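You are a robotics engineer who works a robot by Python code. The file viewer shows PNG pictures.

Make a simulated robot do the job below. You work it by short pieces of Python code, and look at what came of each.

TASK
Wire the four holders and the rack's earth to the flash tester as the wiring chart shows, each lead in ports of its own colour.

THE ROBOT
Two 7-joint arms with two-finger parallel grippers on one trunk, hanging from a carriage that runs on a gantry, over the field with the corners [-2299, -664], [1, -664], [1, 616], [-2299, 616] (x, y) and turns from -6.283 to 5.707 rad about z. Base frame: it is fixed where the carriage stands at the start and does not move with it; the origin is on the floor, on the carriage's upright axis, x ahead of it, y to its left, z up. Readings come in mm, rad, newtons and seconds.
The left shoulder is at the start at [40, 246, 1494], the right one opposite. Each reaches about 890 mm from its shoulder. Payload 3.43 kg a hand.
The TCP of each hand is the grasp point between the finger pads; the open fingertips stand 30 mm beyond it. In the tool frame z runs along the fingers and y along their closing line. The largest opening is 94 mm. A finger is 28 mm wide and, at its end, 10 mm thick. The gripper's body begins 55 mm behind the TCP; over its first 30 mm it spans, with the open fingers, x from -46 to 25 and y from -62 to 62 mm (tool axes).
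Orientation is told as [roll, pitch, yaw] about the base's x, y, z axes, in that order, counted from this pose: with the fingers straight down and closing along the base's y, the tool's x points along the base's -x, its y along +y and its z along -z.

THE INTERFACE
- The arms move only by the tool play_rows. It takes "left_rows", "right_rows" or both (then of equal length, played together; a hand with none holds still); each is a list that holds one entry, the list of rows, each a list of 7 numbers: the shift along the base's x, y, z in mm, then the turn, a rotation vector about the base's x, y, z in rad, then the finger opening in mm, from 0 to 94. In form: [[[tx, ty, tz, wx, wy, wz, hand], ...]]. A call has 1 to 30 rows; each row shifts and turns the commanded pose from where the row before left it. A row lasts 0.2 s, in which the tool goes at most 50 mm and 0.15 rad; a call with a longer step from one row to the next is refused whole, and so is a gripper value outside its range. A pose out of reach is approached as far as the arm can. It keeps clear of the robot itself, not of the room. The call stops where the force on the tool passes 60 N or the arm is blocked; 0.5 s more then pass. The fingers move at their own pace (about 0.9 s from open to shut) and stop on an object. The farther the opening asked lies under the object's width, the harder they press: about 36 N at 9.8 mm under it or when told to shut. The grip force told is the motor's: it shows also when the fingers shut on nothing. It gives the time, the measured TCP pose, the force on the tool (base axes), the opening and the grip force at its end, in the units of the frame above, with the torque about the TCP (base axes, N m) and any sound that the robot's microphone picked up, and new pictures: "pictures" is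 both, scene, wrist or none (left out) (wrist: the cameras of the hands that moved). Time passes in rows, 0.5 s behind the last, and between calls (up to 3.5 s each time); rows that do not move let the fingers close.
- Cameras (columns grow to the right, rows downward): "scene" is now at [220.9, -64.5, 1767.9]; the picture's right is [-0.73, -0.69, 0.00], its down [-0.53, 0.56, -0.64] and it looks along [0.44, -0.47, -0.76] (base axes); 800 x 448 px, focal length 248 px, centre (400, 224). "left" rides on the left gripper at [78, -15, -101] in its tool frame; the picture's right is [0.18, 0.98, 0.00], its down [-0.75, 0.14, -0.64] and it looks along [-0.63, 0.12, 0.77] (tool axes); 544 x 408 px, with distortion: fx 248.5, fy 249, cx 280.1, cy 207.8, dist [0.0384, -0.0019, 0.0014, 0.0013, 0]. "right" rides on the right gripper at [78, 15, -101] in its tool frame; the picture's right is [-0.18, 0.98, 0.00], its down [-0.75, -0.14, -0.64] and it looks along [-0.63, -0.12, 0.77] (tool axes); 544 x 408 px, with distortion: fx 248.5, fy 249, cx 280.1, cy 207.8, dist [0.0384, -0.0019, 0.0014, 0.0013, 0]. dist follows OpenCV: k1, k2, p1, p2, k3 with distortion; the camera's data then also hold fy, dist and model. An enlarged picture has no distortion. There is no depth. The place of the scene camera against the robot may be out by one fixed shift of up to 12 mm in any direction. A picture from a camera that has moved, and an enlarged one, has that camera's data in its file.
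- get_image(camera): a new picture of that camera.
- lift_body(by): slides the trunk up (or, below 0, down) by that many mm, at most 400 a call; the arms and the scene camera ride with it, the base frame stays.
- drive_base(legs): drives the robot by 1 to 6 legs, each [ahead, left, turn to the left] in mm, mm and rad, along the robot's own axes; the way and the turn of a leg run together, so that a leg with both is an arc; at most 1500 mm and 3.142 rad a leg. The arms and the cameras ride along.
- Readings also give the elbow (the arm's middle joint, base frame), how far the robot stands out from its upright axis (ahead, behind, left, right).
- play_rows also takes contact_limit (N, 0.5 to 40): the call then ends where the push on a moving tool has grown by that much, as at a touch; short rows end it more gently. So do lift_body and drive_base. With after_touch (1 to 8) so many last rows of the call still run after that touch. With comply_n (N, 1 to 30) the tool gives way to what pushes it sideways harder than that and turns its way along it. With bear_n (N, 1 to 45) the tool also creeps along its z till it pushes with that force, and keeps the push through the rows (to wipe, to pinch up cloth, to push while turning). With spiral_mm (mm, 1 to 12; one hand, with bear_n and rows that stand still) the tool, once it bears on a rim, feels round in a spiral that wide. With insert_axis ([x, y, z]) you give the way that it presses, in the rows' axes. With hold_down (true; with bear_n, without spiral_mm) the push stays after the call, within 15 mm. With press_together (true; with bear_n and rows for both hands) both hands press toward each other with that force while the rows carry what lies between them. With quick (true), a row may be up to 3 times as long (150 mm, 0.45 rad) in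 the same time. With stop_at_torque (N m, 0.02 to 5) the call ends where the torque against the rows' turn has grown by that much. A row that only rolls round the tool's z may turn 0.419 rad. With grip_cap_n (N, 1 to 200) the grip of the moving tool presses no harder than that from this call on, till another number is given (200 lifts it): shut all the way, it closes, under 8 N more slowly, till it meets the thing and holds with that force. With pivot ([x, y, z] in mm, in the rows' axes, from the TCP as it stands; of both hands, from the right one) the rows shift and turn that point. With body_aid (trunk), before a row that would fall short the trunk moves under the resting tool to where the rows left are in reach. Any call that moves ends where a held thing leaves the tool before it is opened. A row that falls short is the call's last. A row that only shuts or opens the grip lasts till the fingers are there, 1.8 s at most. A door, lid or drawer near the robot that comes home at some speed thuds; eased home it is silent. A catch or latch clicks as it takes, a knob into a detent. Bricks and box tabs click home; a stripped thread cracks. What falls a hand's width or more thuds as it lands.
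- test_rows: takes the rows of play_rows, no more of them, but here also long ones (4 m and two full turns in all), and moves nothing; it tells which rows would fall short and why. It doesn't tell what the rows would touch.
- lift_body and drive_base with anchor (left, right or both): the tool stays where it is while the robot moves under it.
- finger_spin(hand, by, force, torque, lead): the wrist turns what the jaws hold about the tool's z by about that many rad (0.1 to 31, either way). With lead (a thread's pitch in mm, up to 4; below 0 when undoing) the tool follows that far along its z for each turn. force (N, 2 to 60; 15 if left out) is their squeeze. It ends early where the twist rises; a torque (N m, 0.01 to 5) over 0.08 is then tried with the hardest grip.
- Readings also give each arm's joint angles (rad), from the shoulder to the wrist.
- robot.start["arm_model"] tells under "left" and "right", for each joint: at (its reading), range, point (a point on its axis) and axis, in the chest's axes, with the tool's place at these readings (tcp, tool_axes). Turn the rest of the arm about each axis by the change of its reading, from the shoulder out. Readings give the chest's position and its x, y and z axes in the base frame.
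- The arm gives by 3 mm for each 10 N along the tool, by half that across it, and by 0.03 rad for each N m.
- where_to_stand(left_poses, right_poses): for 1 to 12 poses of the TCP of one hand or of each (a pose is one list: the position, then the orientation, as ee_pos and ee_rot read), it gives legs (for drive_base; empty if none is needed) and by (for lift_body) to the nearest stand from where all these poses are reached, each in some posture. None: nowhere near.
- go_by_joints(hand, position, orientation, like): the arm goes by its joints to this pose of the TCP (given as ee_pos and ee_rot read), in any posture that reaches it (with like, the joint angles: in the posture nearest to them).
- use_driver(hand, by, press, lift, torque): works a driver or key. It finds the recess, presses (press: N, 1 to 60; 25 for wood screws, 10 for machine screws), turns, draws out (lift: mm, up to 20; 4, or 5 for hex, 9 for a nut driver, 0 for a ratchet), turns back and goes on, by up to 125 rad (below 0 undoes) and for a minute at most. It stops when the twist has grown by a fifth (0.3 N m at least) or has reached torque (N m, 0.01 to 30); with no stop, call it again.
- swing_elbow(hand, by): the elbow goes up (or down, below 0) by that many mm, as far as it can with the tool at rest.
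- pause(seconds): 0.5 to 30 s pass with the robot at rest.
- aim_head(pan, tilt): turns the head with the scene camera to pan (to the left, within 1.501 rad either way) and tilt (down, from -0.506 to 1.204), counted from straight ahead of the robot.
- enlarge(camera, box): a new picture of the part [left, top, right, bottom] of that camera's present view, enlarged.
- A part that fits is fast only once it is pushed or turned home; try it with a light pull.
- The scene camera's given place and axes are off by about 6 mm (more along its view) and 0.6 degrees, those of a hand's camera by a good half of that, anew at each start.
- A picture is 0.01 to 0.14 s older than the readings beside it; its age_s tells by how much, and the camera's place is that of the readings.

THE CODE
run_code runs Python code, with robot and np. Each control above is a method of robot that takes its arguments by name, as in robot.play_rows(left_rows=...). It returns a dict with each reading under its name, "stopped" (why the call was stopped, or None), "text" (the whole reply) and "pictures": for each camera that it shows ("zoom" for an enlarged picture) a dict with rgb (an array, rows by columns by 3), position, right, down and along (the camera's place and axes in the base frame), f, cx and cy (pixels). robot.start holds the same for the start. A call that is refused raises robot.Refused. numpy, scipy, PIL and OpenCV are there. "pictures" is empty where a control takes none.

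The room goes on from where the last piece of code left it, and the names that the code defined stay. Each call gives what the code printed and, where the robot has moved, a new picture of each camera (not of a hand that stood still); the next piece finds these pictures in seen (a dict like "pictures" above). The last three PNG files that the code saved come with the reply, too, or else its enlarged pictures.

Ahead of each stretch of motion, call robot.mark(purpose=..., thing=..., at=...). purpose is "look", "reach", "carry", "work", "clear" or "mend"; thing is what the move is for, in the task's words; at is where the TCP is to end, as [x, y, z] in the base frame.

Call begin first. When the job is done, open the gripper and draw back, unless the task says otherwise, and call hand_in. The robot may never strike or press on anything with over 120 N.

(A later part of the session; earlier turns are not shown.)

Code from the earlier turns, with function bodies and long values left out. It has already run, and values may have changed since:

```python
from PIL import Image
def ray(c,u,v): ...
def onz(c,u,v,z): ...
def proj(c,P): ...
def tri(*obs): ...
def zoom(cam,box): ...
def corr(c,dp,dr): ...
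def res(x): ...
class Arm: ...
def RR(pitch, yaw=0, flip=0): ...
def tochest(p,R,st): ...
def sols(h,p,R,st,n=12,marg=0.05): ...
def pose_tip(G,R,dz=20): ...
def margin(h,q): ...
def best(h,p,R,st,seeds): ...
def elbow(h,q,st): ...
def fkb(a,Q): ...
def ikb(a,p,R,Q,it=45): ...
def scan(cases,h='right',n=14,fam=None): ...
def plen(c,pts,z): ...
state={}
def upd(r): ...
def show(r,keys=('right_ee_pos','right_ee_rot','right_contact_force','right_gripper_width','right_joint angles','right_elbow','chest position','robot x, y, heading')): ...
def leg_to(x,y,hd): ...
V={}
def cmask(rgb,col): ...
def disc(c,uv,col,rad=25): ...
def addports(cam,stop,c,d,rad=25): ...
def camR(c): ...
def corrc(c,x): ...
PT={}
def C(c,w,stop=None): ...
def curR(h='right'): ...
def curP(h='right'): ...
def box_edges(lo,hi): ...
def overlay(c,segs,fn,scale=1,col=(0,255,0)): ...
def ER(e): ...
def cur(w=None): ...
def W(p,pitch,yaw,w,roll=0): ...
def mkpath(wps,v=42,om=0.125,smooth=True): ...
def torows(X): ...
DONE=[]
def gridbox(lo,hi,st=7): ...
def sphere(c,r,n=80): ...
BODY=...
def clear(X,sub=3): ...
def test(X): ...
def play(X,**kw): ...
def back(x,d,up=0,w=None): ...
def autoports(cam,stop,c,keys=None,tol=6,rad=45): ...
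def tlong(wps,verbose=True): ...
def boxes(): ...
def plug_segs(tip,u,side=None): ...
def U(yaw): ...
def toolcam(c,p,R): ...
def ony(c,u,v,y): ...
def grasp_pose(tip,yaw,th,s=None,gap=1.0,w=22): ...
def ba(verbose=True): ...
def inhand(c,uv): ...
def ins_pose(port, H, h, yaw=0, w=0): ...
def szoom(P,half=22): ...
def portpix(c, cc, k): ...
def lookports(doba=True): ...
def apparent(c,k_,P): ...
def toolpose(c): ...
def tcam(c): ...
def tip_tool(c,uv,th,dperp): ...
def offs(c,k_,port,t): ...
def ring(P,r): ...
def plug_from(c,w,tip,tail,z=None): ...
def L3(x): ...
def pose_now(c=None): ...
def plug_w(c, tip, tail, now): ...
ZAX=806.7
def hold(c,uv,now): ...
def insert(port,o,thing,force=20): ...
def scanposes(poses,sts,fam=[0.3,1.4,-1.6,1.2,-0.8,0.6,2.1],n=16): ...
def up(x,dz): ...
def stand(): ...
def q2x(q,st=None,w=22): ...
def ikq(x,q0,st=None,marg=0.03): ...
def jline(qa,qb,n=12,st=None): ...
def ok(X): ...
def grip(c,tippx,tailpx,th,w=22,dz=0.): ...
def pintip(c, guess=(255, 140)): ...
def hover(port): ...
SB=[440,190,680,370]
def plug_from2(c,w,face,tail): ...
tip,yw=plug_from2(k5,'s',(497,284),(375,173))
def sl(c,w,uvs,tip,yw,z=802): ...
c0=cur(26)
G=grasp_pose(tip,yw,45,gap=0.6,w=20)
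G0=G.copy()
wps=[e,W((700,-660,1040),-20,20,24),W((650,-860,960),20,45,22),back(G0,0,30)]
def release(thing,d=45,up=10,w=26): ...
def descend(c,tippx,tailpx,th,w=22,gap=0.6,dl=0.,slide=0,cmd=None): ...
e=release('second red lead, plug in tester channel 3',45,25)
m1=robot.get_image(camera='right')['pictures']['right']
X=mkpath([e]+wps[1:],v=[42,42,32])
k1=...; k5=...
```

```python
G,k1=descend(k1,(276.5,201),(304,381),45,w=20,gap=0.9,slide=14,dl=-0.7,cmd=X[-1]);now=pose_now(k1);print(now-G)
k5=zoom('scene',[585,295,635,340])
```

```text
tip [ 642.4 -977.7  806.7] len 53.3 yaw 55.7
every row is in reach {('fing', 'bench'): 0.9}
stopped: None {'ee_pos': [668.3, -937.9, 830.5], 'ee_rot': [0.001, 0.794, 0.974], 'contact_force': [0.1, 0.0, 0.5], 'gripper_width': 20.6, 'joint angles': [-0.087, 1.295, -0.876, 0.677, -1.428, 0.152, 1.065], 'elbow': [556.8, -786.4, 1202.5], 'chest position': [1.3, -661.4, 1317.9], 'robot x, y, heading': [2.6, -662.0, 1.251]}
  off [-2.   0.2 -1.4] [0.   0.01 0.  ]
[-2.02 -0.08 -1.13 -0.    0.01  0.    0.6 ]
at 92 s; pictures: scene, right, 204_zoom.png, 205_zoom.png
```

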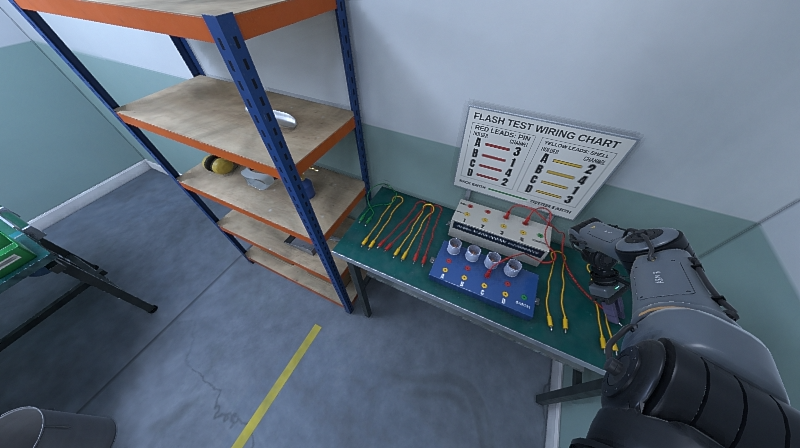

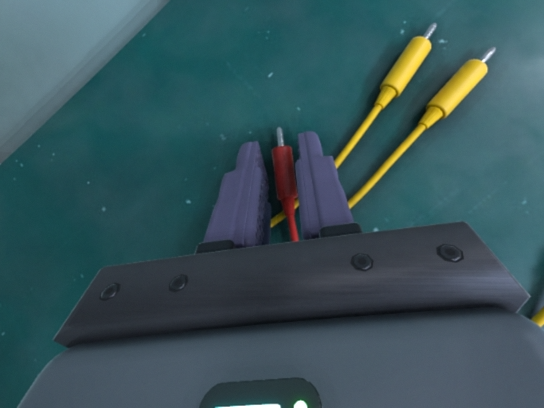

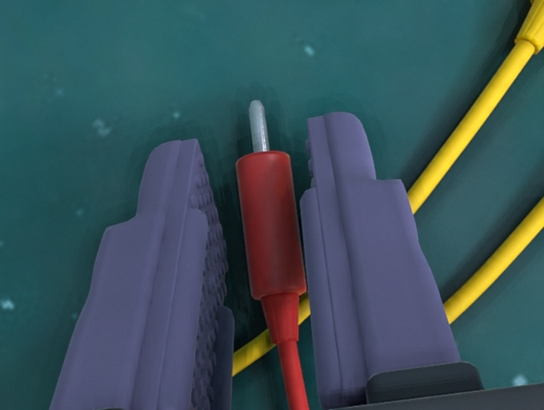

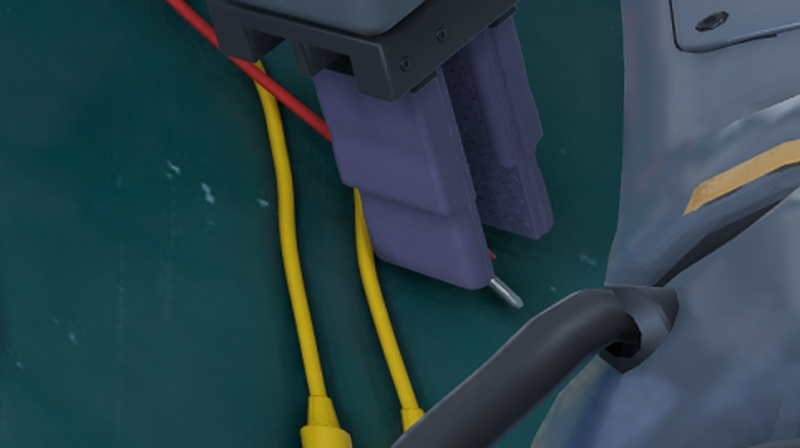

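```python
tip,yw=plug_w(k1,(255.5,100),(287,341),now);G=grasp_pose(tip,yw,45,gap=0.6,w=20);d=G-now;print(d)
u_=U(yw);dd=d[:3]+2*u_
r=play([[dd[0]/2,dd[1]/2,0.4,0,0,0,20]]*2);k1=zoom('right',[230,90,340,240])
```

```text
tip [ 644.3 -972.6  806.7] len 53.0 yaw 55.5
[ 3.44  5.57  0.83  0.   -0.01 -0.   -0.6 ]
stopped: None {'ee_pos': [671.1, -931.1, 832.3], 'ee_rot': [0.001, 0.794, 0.974], 'contact_force': [0.2, 0.8, 0.3], 'gripper_width': 20.6, 'joint angles': [0.0, 1.288, -0.969, 0.648, -1.436, 0.168, 1.059], 'elbow': [555.5, -782.5, 1197.4], 'chest position': [1.4, -661.3, 1317.6], 'robot x, y, heading': [2.6, -662.0, 1.251]}
at 93 s; pictures: scene, right, 208_zoom.png
```

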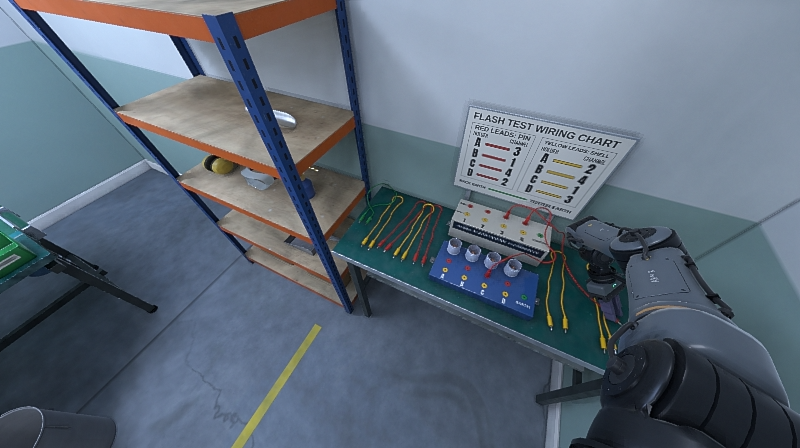

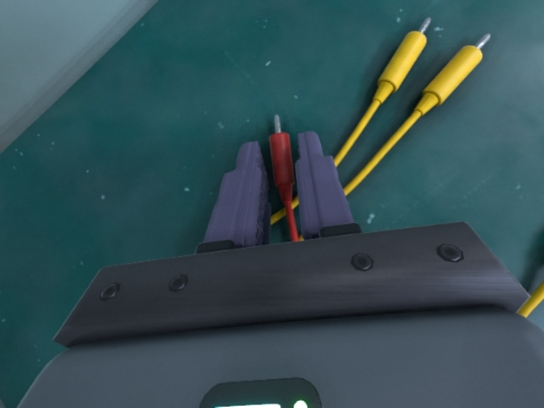

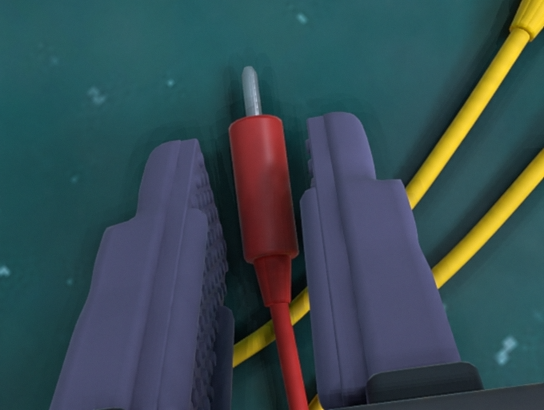

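```python
k1,now=grip(k1,(248.5,67),(278,305),45,w=20);px=pintip(k1);print(px);H=hold(k1,px,now)
I=ins_pose('rA',H,8,25);E=ins_pose('rA',H,-13.7,25);print(clear([E]))
g=now.copy();g[6]=0
X=mkpath([g,up(g,40),W((640,-800,970),20,45,0),W((600,-620,1040),-20,30,0),W((585,-420,1000),-45,25,0),up(I,35),I],v=[22,42,42,42,35,15]);test(X)
```

```text
tip [ 643.8 -972.8  806.7] len 53.3 yaw 55.2
corr [-0.47 -1.86 -0.52 -0.   -0.01 -0.01 -0.6 ]
stopped: None {'ee_pos': [670.9, -932.4, 831.4], 'ee_rot': [0.0, 0.792, 0.965], 'contact_force': [-0.5, -0.6, 0.7], 'gripper_width': 10.2, 'joint angles': [0.037, 1.299, -1.058, 0.661, -1.415, 0.223, 1.082], 'elbow': [557.7, -777.2, 1199.2], 'chest position': [1.0, -662.0, 1316.8], 'robot x, y, heading': [2.6, -662.0, 1.251]}
(255.22033898305085, 136.0)
t [16.5 -0.1 52.4] s 23.6 th 45.4
{('fing', 'rack'): 4.0, ('fing', 'holderA'): 15.4}
test: every row is in reach
rows 24 clear {('fing', 'bench'): 0.8, ('fing', 'holderA'): 15.4}
at 93 s; pictures: scene, right, 211_zoom.png
```

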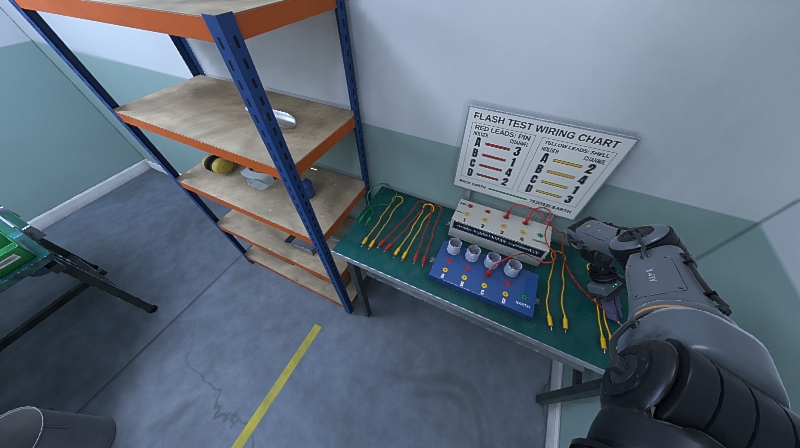

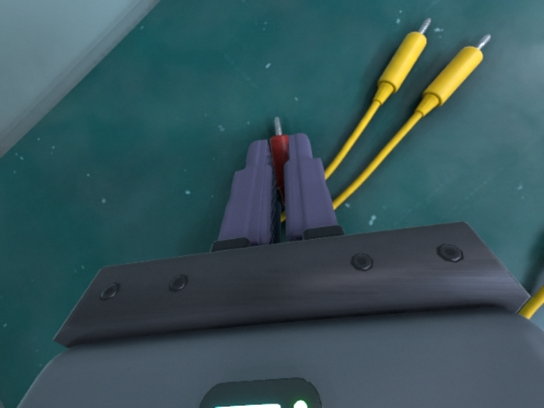

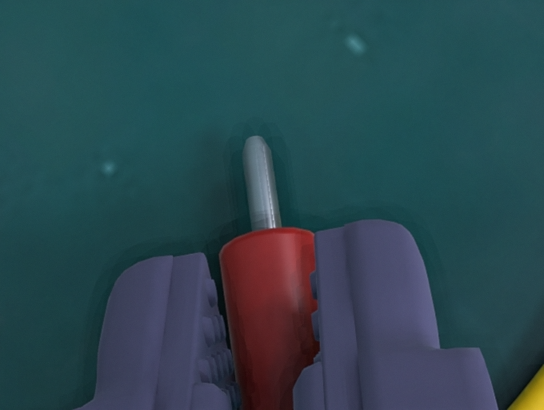

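```python
robot.mark(purpose='carry',thing='second red lead, plug for holder A',at=L3(E))
SB=[410,185,650,365]
r=play(X);o,k5=hover('rA')
```

```text
stopped: None {'ee_pos': [594.8, -426.7, 892.4], 'ee_rot': [0.002, -0.78, 0.431], 'contact_force': [0.3, -0.2, -0.9], 'gripper_width': 10.2, 'joint angles': [0.291, 1.365, -0.965, 2.002, -0.466, -1.143, 2.398], 'elbow': [572.4, -756.0, 1233.7], 'chest position': [0.1, -660.1, 1320.4], 'robot x, y, heading': [2.6, -662.0, 1.251]}
  off [0.5 3.4 0.6] [ 0.   -0.   -0.01]
ports seen {'rA': ([5.1, 5.0], 0.96), 'yA': ([6.5, 7.9], 0.99), 'rB': ([6.7, 6.3], 0.98), 'yB': ([10.5, 10.2], 0.99)}
[-1.07 -0.88 -0.51  0.28 -0.41 -0.11] offset [-1.41 -1.61 -8.14] tip px [255.57 187.11]
at 99 s; pictures: scene, right, v0.png, v1.png
```

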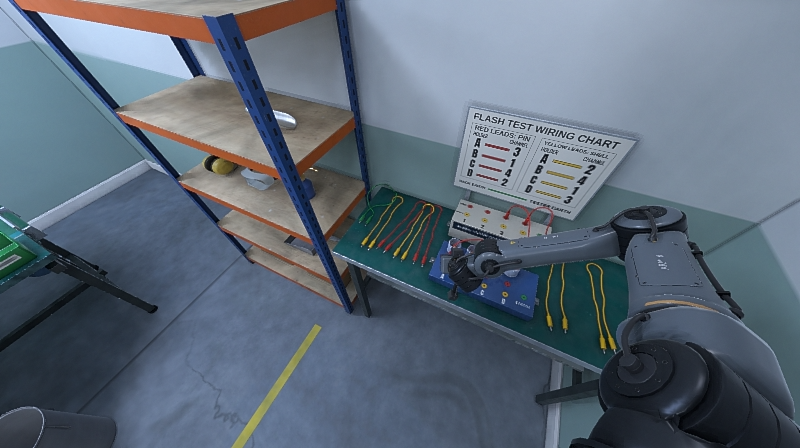

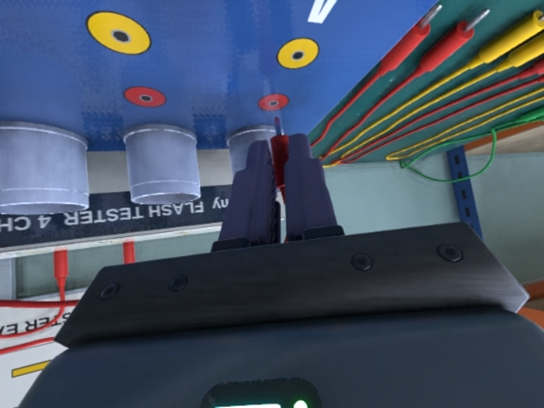

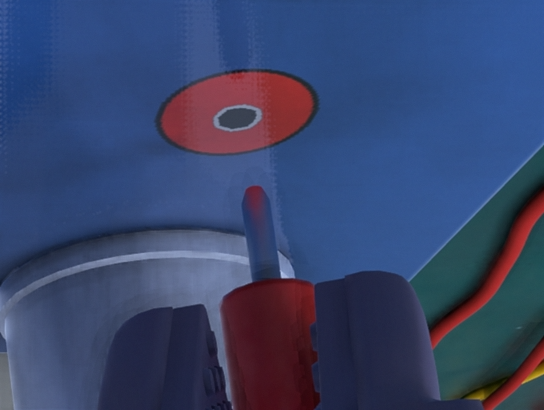

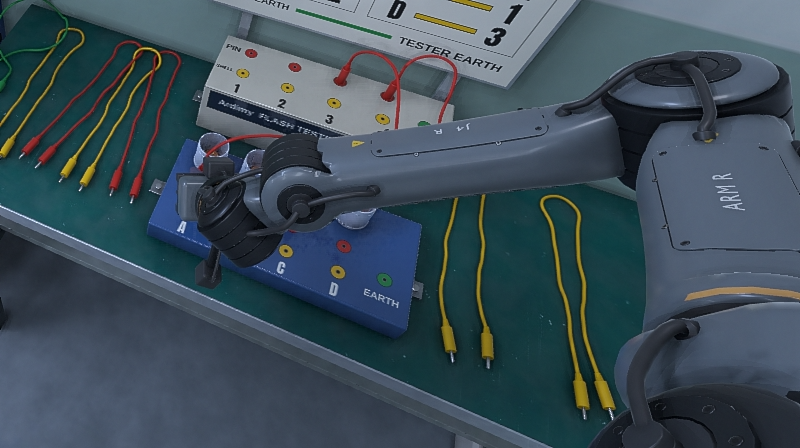

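```python
r=insert('rA',o,'second red lead, plug into holder A')
k5=zoom('scene',[385,195,450,265]);Image.fromarray(k5['rgb']).save('v1.png')
```

```text
stopped: None {'ee_pos': [594.1, -429.7, 884.8], 'ee_rot': [0.0, -0.781, 0.429], 'contact_force': [-0.5, -0.8, 2.1], 'gripper_width': 10.2, 'joint angles': [0.288, 1.358, -0.99, 1.99, -0.403, -1.145, 2.358], 'elbow': [570.1, -759.9, 1232.2], 'chest position': [0.0, -660.2, 1320.4], 'robot x, y, heading': [2.6, -662.0, 1.251]}
stopped: stopped in row 3 (right hand): it sank and bears again, or is held from two sides; the commanded pose is now the measured one {'ee_pos': [593.9, -429.8, 871.3], 'ee_rot': [-0.004, -0.937, 0.429], 'contact_force': [-0.2, -0.5, -0.9], 'gripper_width': 10.2, 'joint angles': [0.45, 1.295, -1.426, 1.939, 0.473, -1.248, 1.752], 'elbow': [564.9, -742.6, 1211.8], 'chest position': [0.1, -660.2, 1320.0], 'robot x, y, heading': [2.6, -662.0, 1.251]}
['right_mean force: [-1.31, -1.41, 10.82]', 'the right tool went since the first touch: [-0.9, 0.5, -12.7]']
tip - port [ 6.5  3.1 -8. ]
at 106 s; pictures: scene, right, v0.png, v1.png
```

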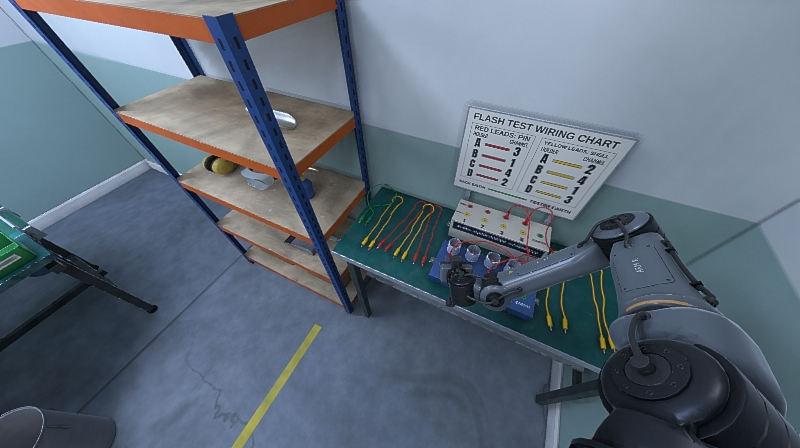

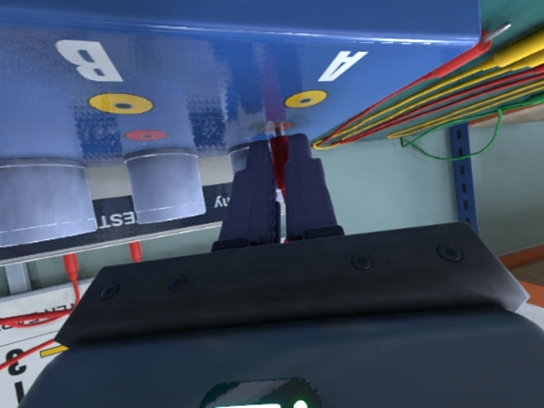

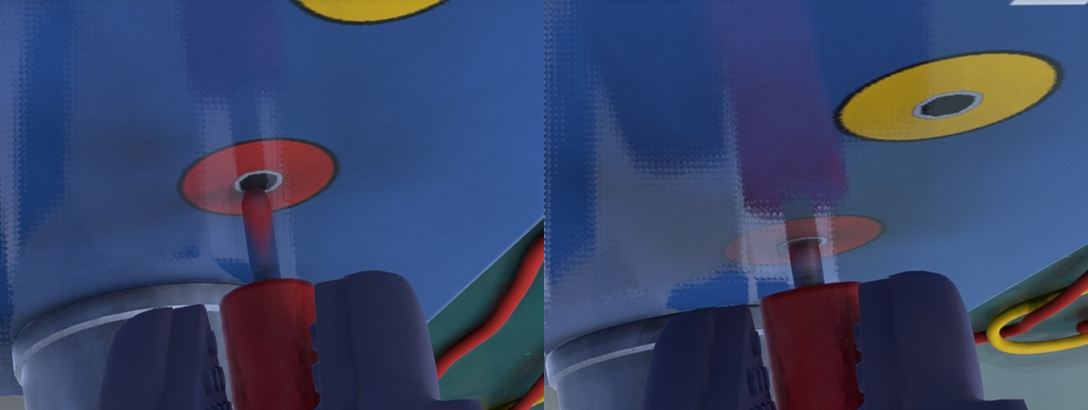

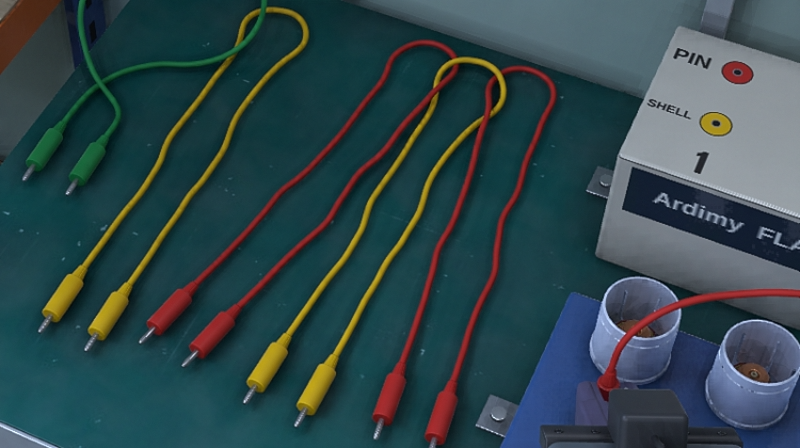

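```python
def gpt(H): return H['t']+37.3*(RR(H['th']).T@[1,0,0])
now=pose_now();R=ER(now[3:6]);print('grip point - port',now[:3]+R@gpt(H)-PT['rA'],state['right_wrist_torque'])
k_,pc=lookports();print(offs(pc,k_,'rA',gpt(H)))
k6=zoom('scene',[437,238,467,268]);cs=C(k6,'s')
segs=[(PT['rA']+[0,0,5],PT['rA']+[0,0,46])]+ring(PT['rA']+[0,0,35],7)+ring(PT['rA']+[0,0,46],3)
overlay(cs,segs,'v0.png',1.3)
```

```text
grip point - port [ 1.13  0.69 28.81] [0.01, -0.06, -0.05]
ports seen {'yA': ([1.4, 0.6], 0.97), 'rB': ([1.1, 0.3], 0.82), 'yB': ([1.6, 1.0], 0.96)}
[ -1.14  -0.7  -28.96]
at 106 s; pictures: v0.png
```

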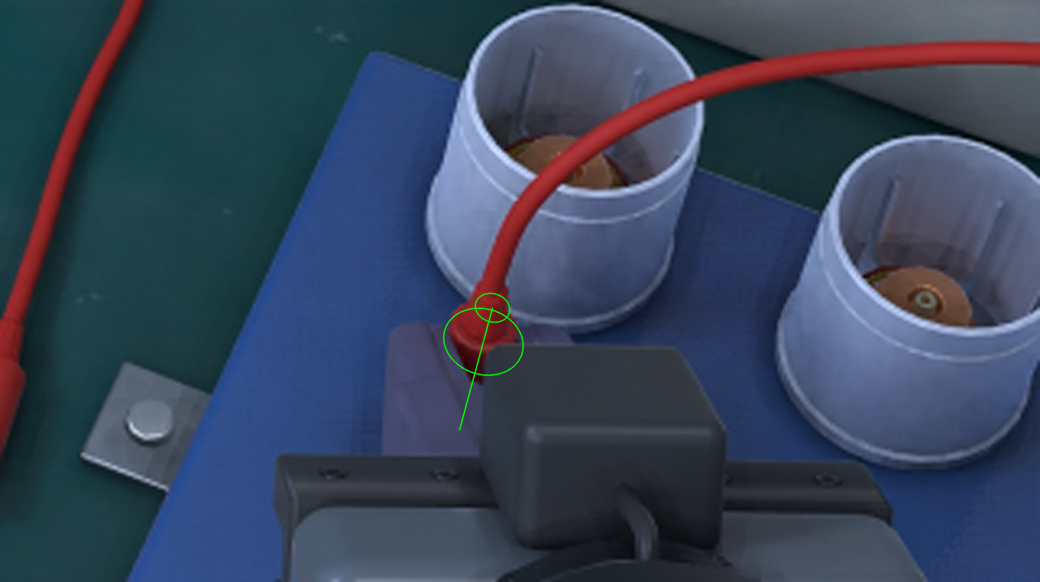

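```python
robot.mark(purpose='mend',thing='second red lead, plug into holder A',at=[594,-430,870])
R=curR();ay=R[:,1];fw=U(25);o=offs(pc,k_,'rA',gpt(H))
rows=[[o[0]/2,o[1]/2,0,*(ay*0.078),0]]*2
r=play(rows,pivot=[float(v) for v in R@gpt(H)])
def extras(r): print([l for l in r['text'].split('\n') if l.startswith(('heard','the right tool','right_mean'))])
rows=[[0,0,-2.6,0,0,0,0]]*2+[[*(fw[:2]*0.6),-2.6,0,0,0,0]]*2+[[0]*7]*2
r=play(rows);extras(r)
kb=zoom('right',[240,80,320,160]);p=pose_now(kb);print('grip point - port',(p[:3]+ER(p[3:6])@gpt(H)-PT['rA']).round(1))
```

```text
stopped: None {'ee_pos': [595.8, -427.3, 875.6], 'ee_rot': [-0.003, -0.781, 0.427], 'contact_force': [3.8, 2.7, -1.8], 'gripper_width': 10.2, 'joint angles': [0.185, 1.325, -0.89, 1.967, -0.354, -1.155, 2.288], 'elbow': [567.2, -759.7, 1215.3], 'chest position': [0.0, -661.0, 1318.2], 'robot x, y, heading': [2.6, -661.9, 1.251]}
stopped: None {'ee_pos': [594.6, -428.9, 871.7], 'ee_rot': [-0.006, -0.794, 0.425], 'contact_force': [-3.1, -5.1, 16.7], 'gripper_width': 10.2, 'joint angles': [0.19, 1.314, -0.916, 1.96, -0.295, -1.171, 2.246], 'elbow': [562.1, -761.3, 1213.3], 'chest position': [1.9, -660.6, 1319.2], 'robot x, y, heading': [2.5, -662.0, 1.251]}
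['right_mean force: [-2.72, -4.95, 17.56]']
grip point - port [ 0.9  0.7 25.7]
at 108 s; pictures: scene, right, 234_zoom.png
```

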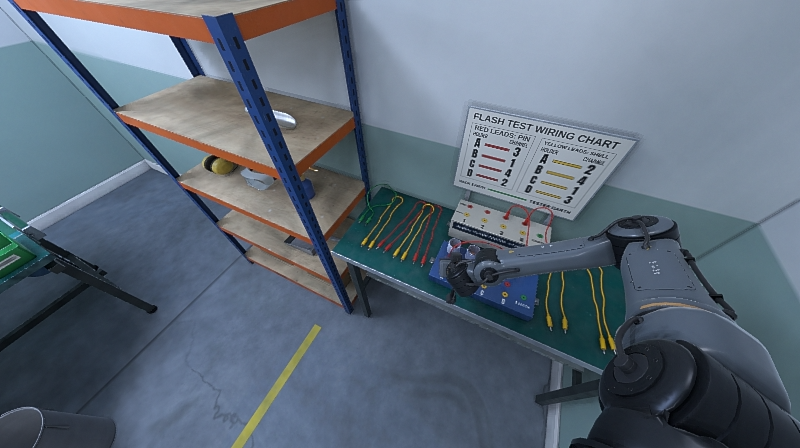

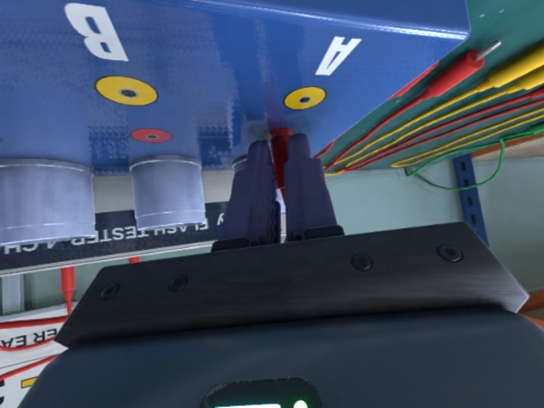

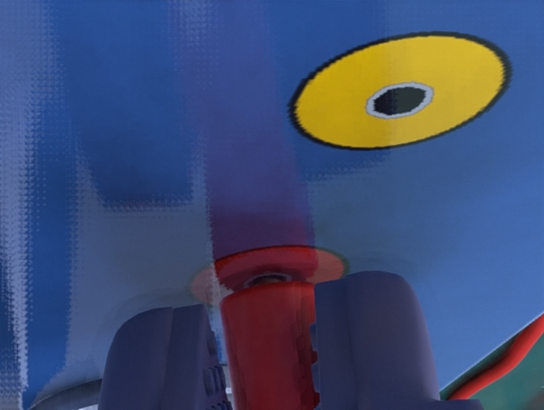

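```python
r=play([[-0.8,-1.3,0,0,0,0,0],[0,0,-1.5,0,0,0,0],[0,0,-1.5,0,0,0,0],[0]*7,[0]*7]);extras(r)
kb=zoom('right',[240,80,320,160]);p=pose_now(kb);print('grip point - port',(p[:3]+ER(p[3:6])@gpt(H)-PT['rA']).round(1))
```

```text
stopped: None {'ee_pos': [595.2, -428.5, 870.4], 'ee_rot': [-0.003, -0.798, 0.422], 'contact_force': [-3.9, -3.7, 22.1], 'gripper_width': 10.2, 'joint angles': [0.194, 1.314, -0.934, 1.96, -0.253, -1.173, 2.22], 'elbow': [562.1, -761.3, 1213.3], 'chest position': [2.0, -660.3, 1319.2], 'robot x, y, heading': [2.5, -662.0, 1.251]}
['right_mean force: [-3.97, -3.97, 22.23]', 'heard: snap']
grip point - port [ 1.6  0.8 24. ]
at 109 s; pictures: scene, 237_zoom.png
```

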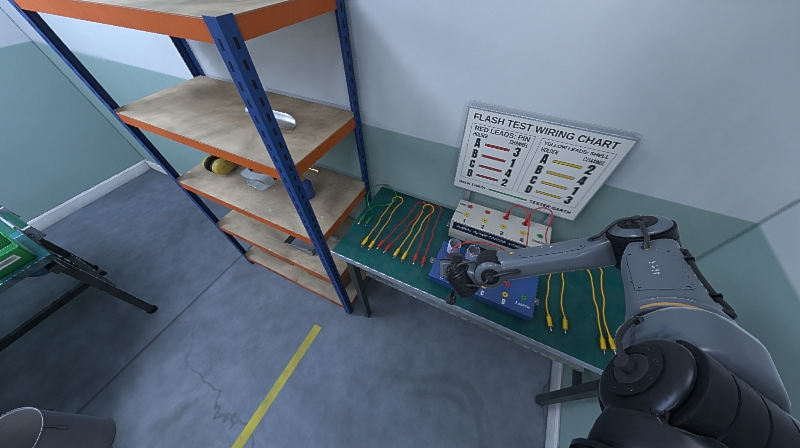

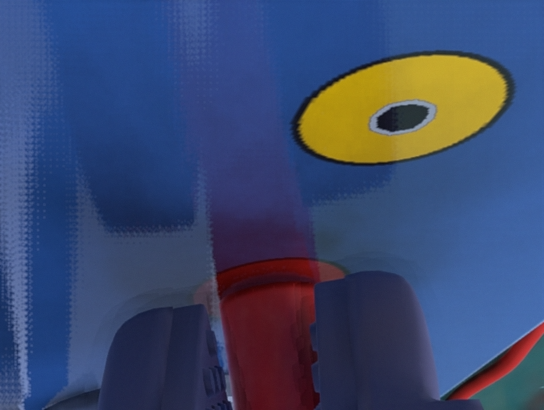

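```python
r=play([[-0.4,-0.4,-2.5,0,0,0,0],[0]*7]);extras(r)
kb=zoom('right',[240,80,320,160]);p=pose_now(kb);print('grip point - port',(p[:3]+ER(p[3:6])@gpt(H)-PT['rA']).round(1))
```

```text
stopped: None {'ee_pos': [595.1, -428.6, 870.2], 'ee_rot': [-0.001, -0.802, 0.421], 'contact_force': [-3.7, -4.2, 24.7], 'gripper_width': 10.2, 'joint angles': [0.194, 1.314, -0.942, 1.96, -0.236, -1.178, 2.211], 'elbow': [562.1, -761.3, 1213.3], 'chest position': [2.3, -660.4, 1319.3], 'robot x, y, heading': [2.6, -662.0, 1.251]}
[]
grip point - port [ 1.4  0.3 24.8]
at 110 s; pictures: scene, 240_zoom.png
```

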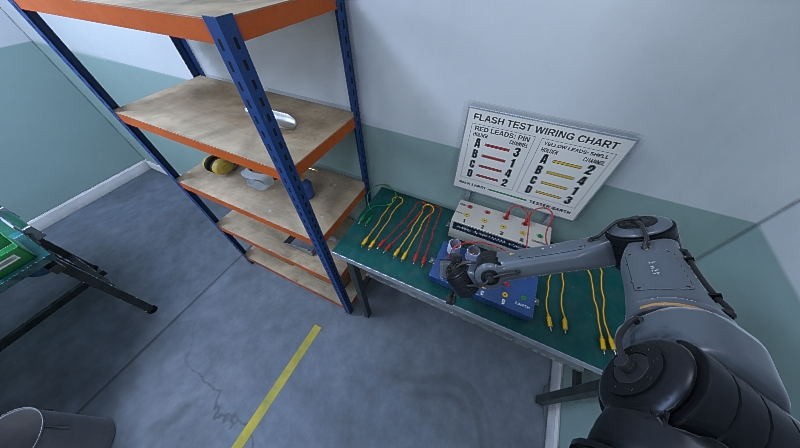

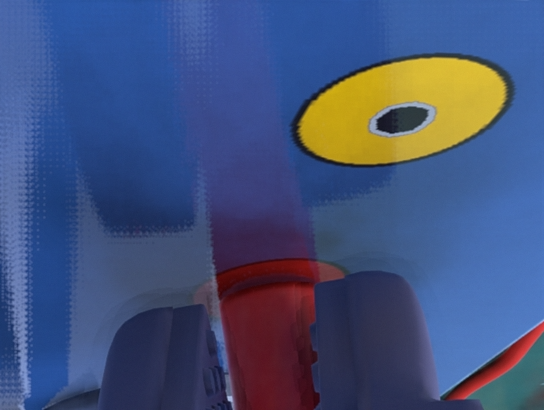

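```python
DONE.append('rA')
def release(thing,d=45,up=10,w=26,unload=0):
    c0=pose_now();c0[6]=w;e=back(c0,d,up);robot.mark(purpose='clear',thing=thing,at=L3(e))
    pre=[[0,0,unload,0,0,0,0]] if unload else []
    r=play(pre+[[0,0,0,0,0,0,w]]+torows(mkpath([c0,e],v=25)));n=pose_now();e[:6]+=0.4*(n[:6]-e[:6]);return e
e=release('second red lead, plug in holder A',45,45,unload=9)
m1=zoom('right',[220,40,340,160])
cs=C(k5,'s')
PL={}
for nm,(a,b) in dict(R1a=((431,447),(453,381)),R1b=((377,438),(403,364)),Y1a=((299,426),(333,356)),Y1b=((246,401),(289,335)),R2a=((184,365),(238,308)),R2b=((141,342),(194,285)),Y2a=((86,350),(131,284)),Y2b=((40,331),(85,268)),Ga=((68,194),(106,137)),Gb=((24,180),(63,124))).items():
    print(nm,end=' ');PL[nm]=plug_from(k5,'s',a,b)
s1=C(V['s1'],'s');print('table',onz(s1,70,250,750),onz(s1,175,318,0),'bucket',onz(s1,75,412,300))
poses={k:grasp_pose(PL[k][0],PL[k][1],45) for k in('R1a','R2b','Y2b','Ga')}
poses.update({k:ins_pose(k,H,-13,yy) for k,yy in dict(r1=-10,r2=-15,rB=-20,rD=-25,yC=-25,yA=-20).items()});poses['mid']=W((660,-330,1020),0,-10,0)
scanposes(poses,[(cy,z,hd) for cy in(-330,-250,-180) for z,hd in((1319,72),(1319,82),(1360,82))],n=12)
```

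```text
stopped: None {'ee_pos': [562.8, -443.9, 945.8], 'ee_rot': [-0.002, -0.779, 0.43], 'contact_force': [0.4, -0.1, -0.4], 'gripper_width': 26.0, 'joint angles': [0.103, 1.328, -0.564, 2.178, -1.103, -1.223, 2.852], 'elbow': [568.6, -764.0, 1225.1], 'chest position': [0.4, -661.2, 1318.4], 'robot x, y, heading': [2.6, -662.0, 1.251]}
R1a tip [ 577.9 -336.2  806.7] len 46.9 yaw 6.6
R1b tip [ 570.1 -306.1  806.7] len 53.1 yaw 6.9
Y1a tip [ 558.  -262.3  806.7] len 52.2 yaw 2.7
Y1b tip [ 559.9 -227.1  806.7] len 52.6 yaw -2.7
R2a tip [ 566.3 -182.6  806.7] len 51.6 yaw -11.4
R2b tip [ 569.7 -151.5  806.7] len 51.8 yaw -9.9
Y2a tip [ 550.5 -124.6  806.7] len 54.2 yaw -0.4
Y2b tip [550.4 -92.4 806.7] len 52.7 yaw -0.5
Ga tip [649.9 -52.6 806.7] len 53.3 yaw 2.6
Gb tip [647.8 -20.6 806.7] len 53.1 yaw 2.5
table [  28.55 1329.67  750.  ] [ -25.23 1255.87    0.  ] bucket [-497.23  972.49  300.  ]
(-330, 1319, 72) R1a:0.31[1.1, 1.2, -2.3, 0.9, -1.2, 1.1, 2.2] R2b:0.34[1.1, 1.0, -2.0, 0.7, -1.1, 1.2, 2.7] Y2b:0.25 Ga:-9.00 r1:0.42 r2:0.40 rB:0.13 rD:0.01 yC:0.15 yA:0.02 mid:0.04
(-330, 1319, 82) R1a:0.48[0.7, 1.4, -1.9, 1.0, -1.0, 1.1, 2.3] R2b:0.35[0.7, 1.3, -1.6, 0.9, -1.1, 1.1, 2.7] Y2b:0.37 Ga:-9.00 r1:0.40 r2:0.34 rB:-0.02 rD:-0.25 yC:-0.18 yA:-0.16 mid:0.11
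(-330, 1360, 82) R1a:0.59[0.5, 1.3, -1.9, 0.8, -0.9, 1.2, 2.4] R2b:0.36[0.7, 1.1, -1.7, 0.6, -1.0, 1.2, 2.6] Y2b:0.31 Ga:-9.00 r1:0.28 r2:0.19 rB:-9.00 rD:-0.30 yC:0.07 yA:-9.00 mid:0.13
(-250, 1319, 72) R1a:0.33[0.9, 1.3, -2.2, 0.9, -1.1, 1.1, 2.1] R2b:0.36[1.0, 1.2, -1.9, 0.9, -1.1, 1.1, 2.6] Y2b:0.34 Ga:-9.00 r1:0.55 r2:0.41 rB:0.15 rD:-0.10 yC:0.09 yA:0.18 mid:0.19
(-250, 1319, 82) R1a:0.67[0.1, 1.5, -1.5, 1.0, -0.8, 1.1, 2.3] R2b:0.39[0.2, 1.4, -1.2, 1.0, -1.0, 1.0, 2.6] Y2b:0.39 Ga:-9.00 r1:0.30 r2:0.23 rB:-0.08 rD:-0.26 yC:-0.08 yA:0.06 mid:0.15
(-250, 1360, 82) R1a:0.68[0.2, 1.3, -1.6, 0.8, -0.8, 1.2, 2.3] R2b:0.42[0.4, 1.3, -1.4, 0.8, -1.0, 1.1, 2.6] Y2b:0.44 Ga:-9.00 r1:0.16 r2:0.54 rB:-0.18 rD:-0.22 yC:-0.11 yA:-0.01 mid:0.23
(-180, 1319, 72) R1a:0.41[0.7, 1.3, -2.1, 0.9, -1.1, 1.1, 2.1] R2b:0.41[0.8, 1.3, -1.8, 1.0, -1.1, 1.1, 2.6] Y2b:0.34 Ga:-9.00 r1:0.40 r2:0.30 rB:0.13 rD:-0.13 yC:0.04 yA:0.31 mid:0.25
(-180, 1319, 82) R1a:0.70[-0.4, 1.4, -1.1, 0.9, -0.8, 1.2, 2.2] R2b:0.46[-0.4, 1.4, -0.6, 1.0, -1.0, 1.1, 2.5] Y2b:0.45 Ga:0.13 r1:0.54 r2:0.14 rB:-0.08 rD:-0.27 yC:-0.10 yA:0.14 mid:0.13
(-180, 1360, 82) R1a:0.72[-0.1, 1.3, -1.4, 0.8, -0.7, 1.3, 2.3] R2b:0.48[0.0, 1.3, -1.1, 0.9, -0.9, 1.1, 2.5] Y2b:0.48 Ga:-9.00 r1:0.14 r2:0.49 rB:-0.10 rD:-0.17 yC:-0.09 yA:0.05 mid:0.22
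at 112 s; pictures: scene, right, 245_zoom.png
```

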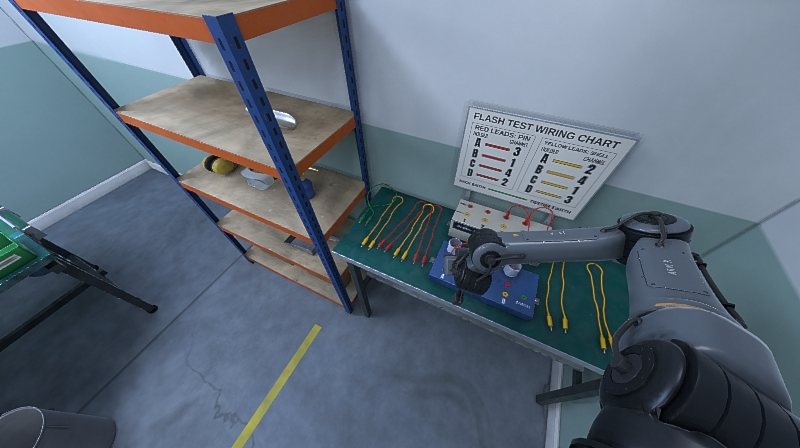

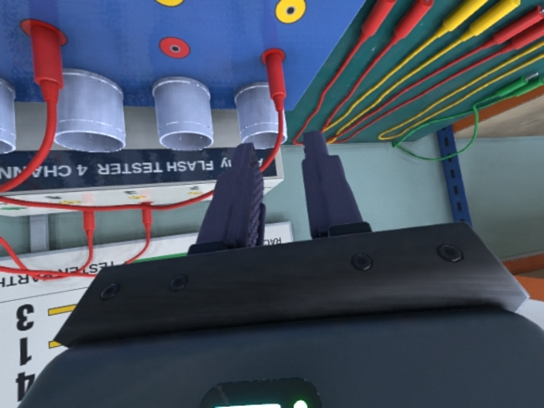

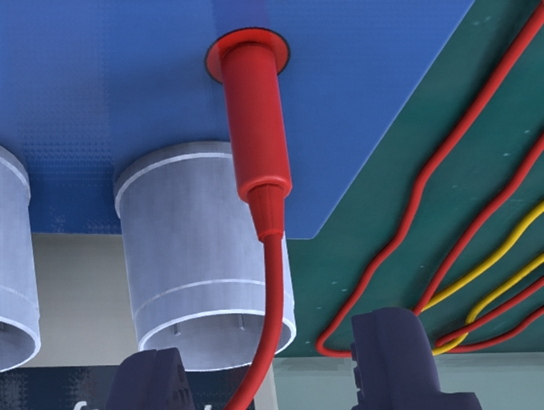

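```python
poses={k:grasp_pose(PL[k][0],PL[k][1],45) for k in('R1a','R2b','Y2b','Y1a')}
poses.update({k+'_%d'%yy:ins_pose(k,H,-13,yy) for k,yy in [('r1',0),('r2',0),('rB',0),('rB',20),('rD',0),('rD',20),('yC',0),('yC',20),('yA',10)]});poses['mid']=W((660,-330,1020),0,10,0)
scanposes(poses,[(cy,z,hd) for cy in(-520,-450,-380) for z,hd in((1319,72),(1360,72),(1360,62))],n=14,fam=[0.3,1.3,-1.3,1.4,-0.4,0.,2.1])
```

```text
(-520, 1319, 72) R1a:0.05[1.2, 0.8, -2.5, 0.5, -0.9, 1.5, 2.7] R2b:-9.00[0.9, 0.5, -2.3, -0.2, -0.1, 1.7, 3.3] Y2b:-9.00 Y1a:0.10 r1_0:0.30 r2_0:0.37 rB_0:-0.12 rB_20:0.37 rD_0:0.37 rD_20:0.27 yC_0:0.30 yC_20:0.21 yA_10:0.32 mid:0.09
(-520, 1360, 72) R1a:0.09[1.0, 0.7, -2.5, 0.3, -0.6, 1.6, 2.9] R2b:-9.00[1.1, 0.7, -2.2, 0.5, -0.0, 1.3, 3.3] Y2b:-9.00 Y1a:-9.00 r1_0:0.60 r2_0:0.37 rB_0:0.30 rB_20:0.49 rD_0:0.49 rD_20:0.32 yC_0:0.42 yC_20:0.29 yA_10:0.44 mid:0.12
(-520, 1360, 62) R1a:-9.00[0.8, 0.4, -2.5, -0.2, 0.0, 1.8, 3.3] R2b:-9.00[1.2, 0.5, -2.3, 0.5, -0.1, 1.3, 3.3] Y2b:-9.00 Y1a:-9.00 r1_0:0.80 r2_0:0.85 rB_0:0.52 rB_20:0.51 rD_0:0.48 rD_20:0.55 yC_0:0.44 yC_20:0.45 yA_10:0.50 mid:0.17
(-450, 1319, 72) R1a:0.15[1.2, 0.9, -2.4, 0.7, -1.1, 1.3, 2.4] R2b:-0.12[1.1, 0.7, -2.3, 0.3, -0.7, 1.5, 3.1] Y2b:-9.00 Y1a:0.23 r1_0:0.34 r2_0:0.49 rB_0:0.33 rB_20:0.40 rD_0:0.39 rD_20:0.10 yC_0:0.17 yC_20:0.05 yA_10:0.30 mid:0.19
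(-450, 1360, 72) R1a:0.15[1.0, 0.8, -2.4, 0.5, -0.8, 1.4, 2.6] R2b:-9.00[0.9, 0.6, -2.2, 0.0, -0.2, 1.6, 3.3] Y2b:-9.00 Y1a:0.21 r1_0:0.36 r2_0:0.41 rB_0:0.45 rB_20:0.49 rD_0:0.47 rD_20:0.19 yC_0:0.30 yC_20:0.15 yA_10:0.43 mid:0.23
(-450, 1360, 62) R1a:-0.03[1.0, 0.6, -2.6, 0.3, -0.6, 1.6, 2.9] R2b:-9.00[1.0, 0.4, -2.3, 0.0, -0.2, 1.6, 3.3] Y2b:-9.00 Y1a:-0.16 r1_0:0.87 r2_0:0.51 rB_0:0.48 rB_20:0.51 rD_0:0.53 rD_20:0.42 yC_0:0.44 yC_20:0.39 yA_10:0.46 mid:0.12
(-380, 1319, 72) R1a:0.26[1.1, 1.1, -2.3, 0.8, -1.1, 1.2, 2.3] R2b:0.25[1.1, 0.8, -2.1, 0.5, -1.0, 1.3, 2.7] Y2b:0.01 Y1a:0.34 r1_0:0.46 r2_0:0.55 rB_0:0.38 rB_20:0.26 rD_0:0.24 rD_20:-0.00 yC_0:0.07 yC_20:-0.05 yA_10:0.21 mid:0.25
(-380, 1360, 72) R1a:0.25[1.0, 1.0, -2.3, 0.6, -1.0, 1.3, 2.4] R2b:0.06[1.0, 0.7, -2.2, 0.3, -0.8, 1.4, 2.9] Y2b:-9.00 Y1a:0.34 r1_0:0.41 r2_0:0.43 rB_0:0.50 rB_20:0.31 rD_0:0.34 rD_20:0.10 yC_0:0.20 yC_20:0.06 yA_10:0.32 mid:0.29
(-380, 1360, 62) R1a:0.02[1.1, 0.7, -2.5, 0.5, -0.8, 1.4, 2.5] R2b:-9.00[0.9, 0.5, -2.4, 0.1, -0.2, 1.6, 3.3] Y2b:-9.00 Y1a:0.09 r1_0:0.51 r2_0:0.55 rB_0:0.48 rB_20:0.56 rD_0:0.53 rD_20:0.30 yC_0:0.40 yC_20:0.27 yA_10:0.44 mid:0.24
at 112 s; pictures: none, as the robot has not moved
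```

```python
G=grasp_pose(*PL['R1a'],45)
robot.mark(purpose='reach',thing='third red lead, first plug',at=L3(G))
r=upd(robot.drive_base(legs=[leg_to(-2,-380,72)]));show(r)
SB=[440,195,680,375]
k5=zoom('scene',SB);k6=zoom('scene',[430,215,520,310])
```

```text
stopped: None {'ee_pos': [558.6, -154.2, 945.3], 'ee_rot': [-0.001, -0.779, 0.433], 'contact_force': [-0.2, -0.2, -0.1], 'gripper_width': 26.0, 'joint angles': [0.101, 1.33, -0.564, 2.176, -1.1, -1.223, 2.85], 'elbow': [565.0, -475.9, 1228.3], 'chest position': [-4.4, -375.7, 1319.2], 'robot x, y, heading': [-5.1, -374.6, 1.264]}
at 115 s; pictures: scene, right, left, 248_zoom.png, 249_zoom.png
```

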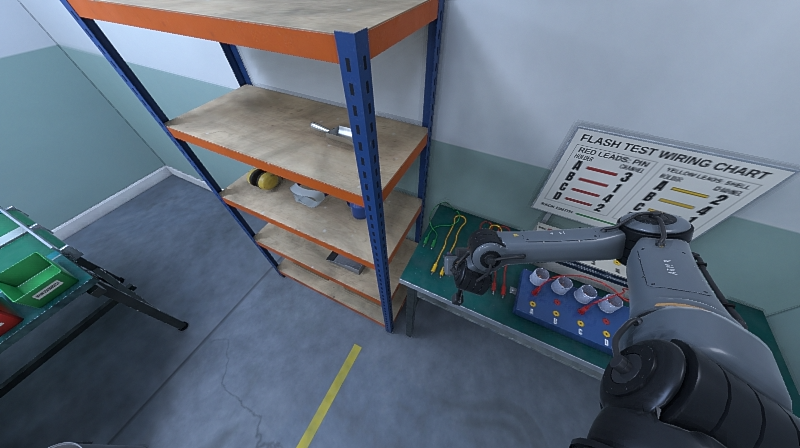

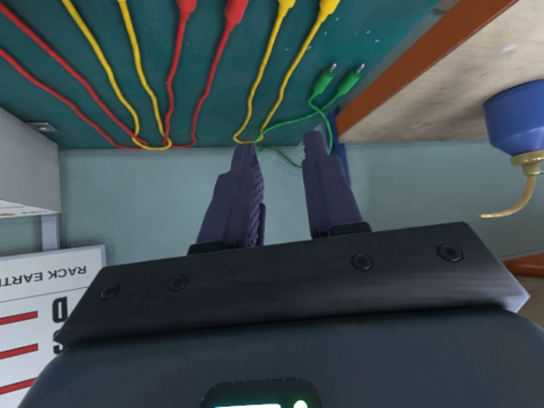

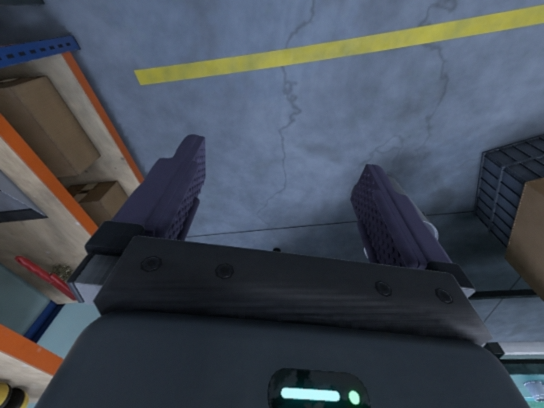

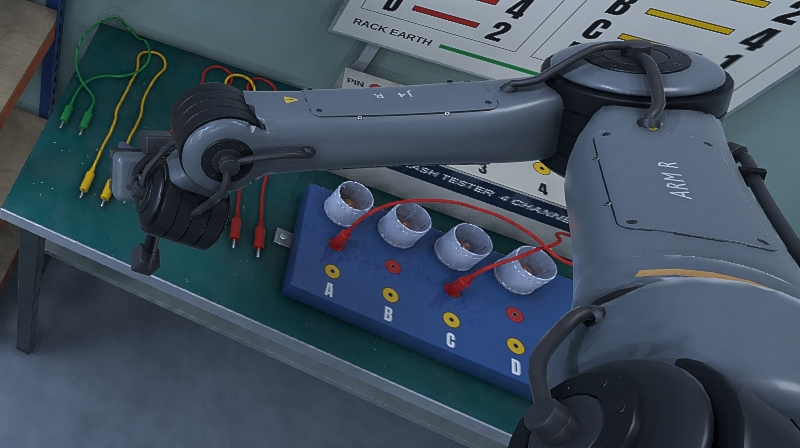

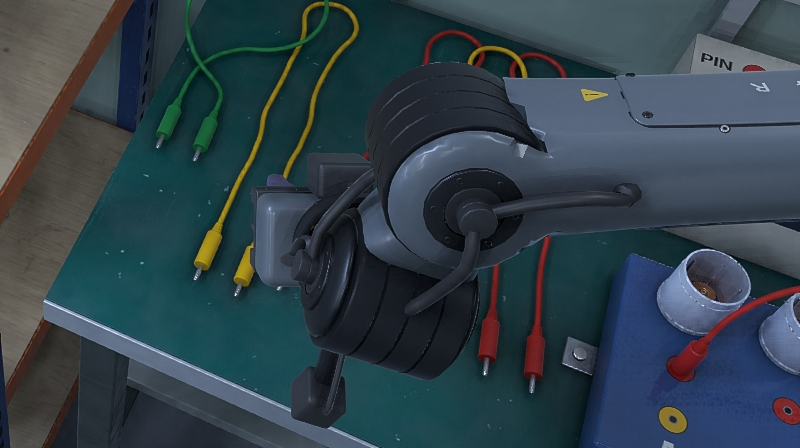

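```python
cs=C(k6,'s');print([onz(cs,*uv,802).round(1) for uv in[(568,337),(562,366),(592,375)]],'rack edge',onz(cs,629,254,834),onz(cs,592,385,834))
print('holder A rim',onz(cs,665,273,881),onz(cs,750,284,881))
tip,yw=plug_from(k6,'s',(531,392),(537,324));plug_from(k6,'s',(485,374),(493,307))
sl(k6,'s',[(568,337),(562,366)],tip,yw)
BODY['body']=np.vstack([gridbox((-25,-60,-115),(25,60,-55)),gridbox((-46,-25,-115),(-25,25,-55))])
G=grasp_pose(tip,yw,45,w=20);print(G,clear([G]))
s0=pose_now();wps=[s0,W((610,-250,950),5,15,22),back(G,0,30)]
X=mkpath(wps,v=[42,32]);test(X)
tlong(wps+[G,up(G,50),W((660,-330,990),10,10,0),W((770,-400,1020),-40,0,0),W((820,-420,935),-45,0,0)])
```

```text
[array([ 627.4, -353. ,  802. ]), array([ 602.7, -353.3,  802. ]), array([ 605.1, -373.8,  802. ])] rack edge [ 693.62 -374.12  834.  ] [ 578.41 -367.54  834.  ]
holder A rim [ 654.15 -386.89  881.  ] [ 670.5  -439.53  881.  ]
tip [ 570.7 -336.5  806.7] len 54.7 yaw 7.1
tip [ 569.9 -304.6  806.7] len 55.1 yaw 6.9
[(40.5, -23.3), (16.0, -20.6)]
[ 618.8  -330.57  832.01    0.      0.79    0.12   20.  ] {('body', 'rack'): 17.8, ('body', 'holderA'): 9.4, ('fing', 'bench'): 1.0, ('fing', 'rack'): 14.8}
test: every row is in reach
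rows 15 clear {('body', 'holderA'): 13.2, ('fing', 'rack'): 19.8}
test: every row is in reach
at 115 s; pictures: scene
```

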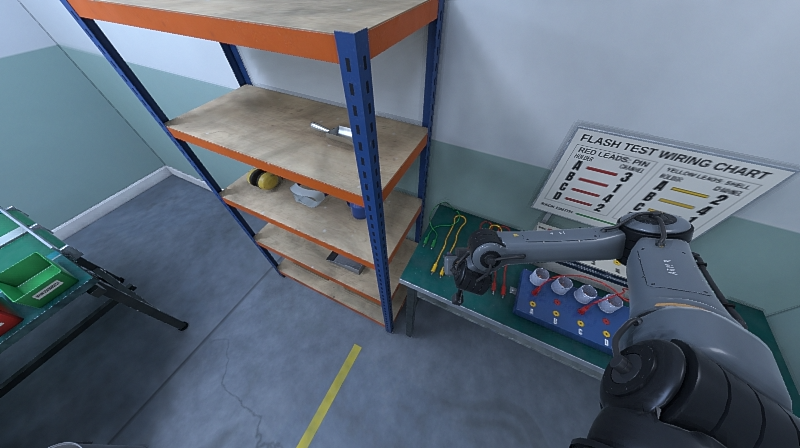

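```python
r=play(X);k1=zoom('right',[200,70,370,240])
```

```text
stopped: None {'ee_pos': [617.0, -329.5, 861.7], 'ee_rot': [0.003, 0.785, 0.126], 'contact_force': [0.2, 0.6, 0.6], 'gripper_width': 21.0, 'joint angles': [1.054, 1.164, -1.988, 0.789, -1.48, 0.977, 2.054], 'elbow': [569.9, -374.2, 1230.4], 'chest position': [-3.8, -376.7, 1320.1], 'robot x, y, heading': [-5.1, -374.4, 1.264]}
  off [-1.8  1.1 -0.3] [ 0. -0.  0.]
at 118 s; pictures: scene, right, 256_zoom.png
```

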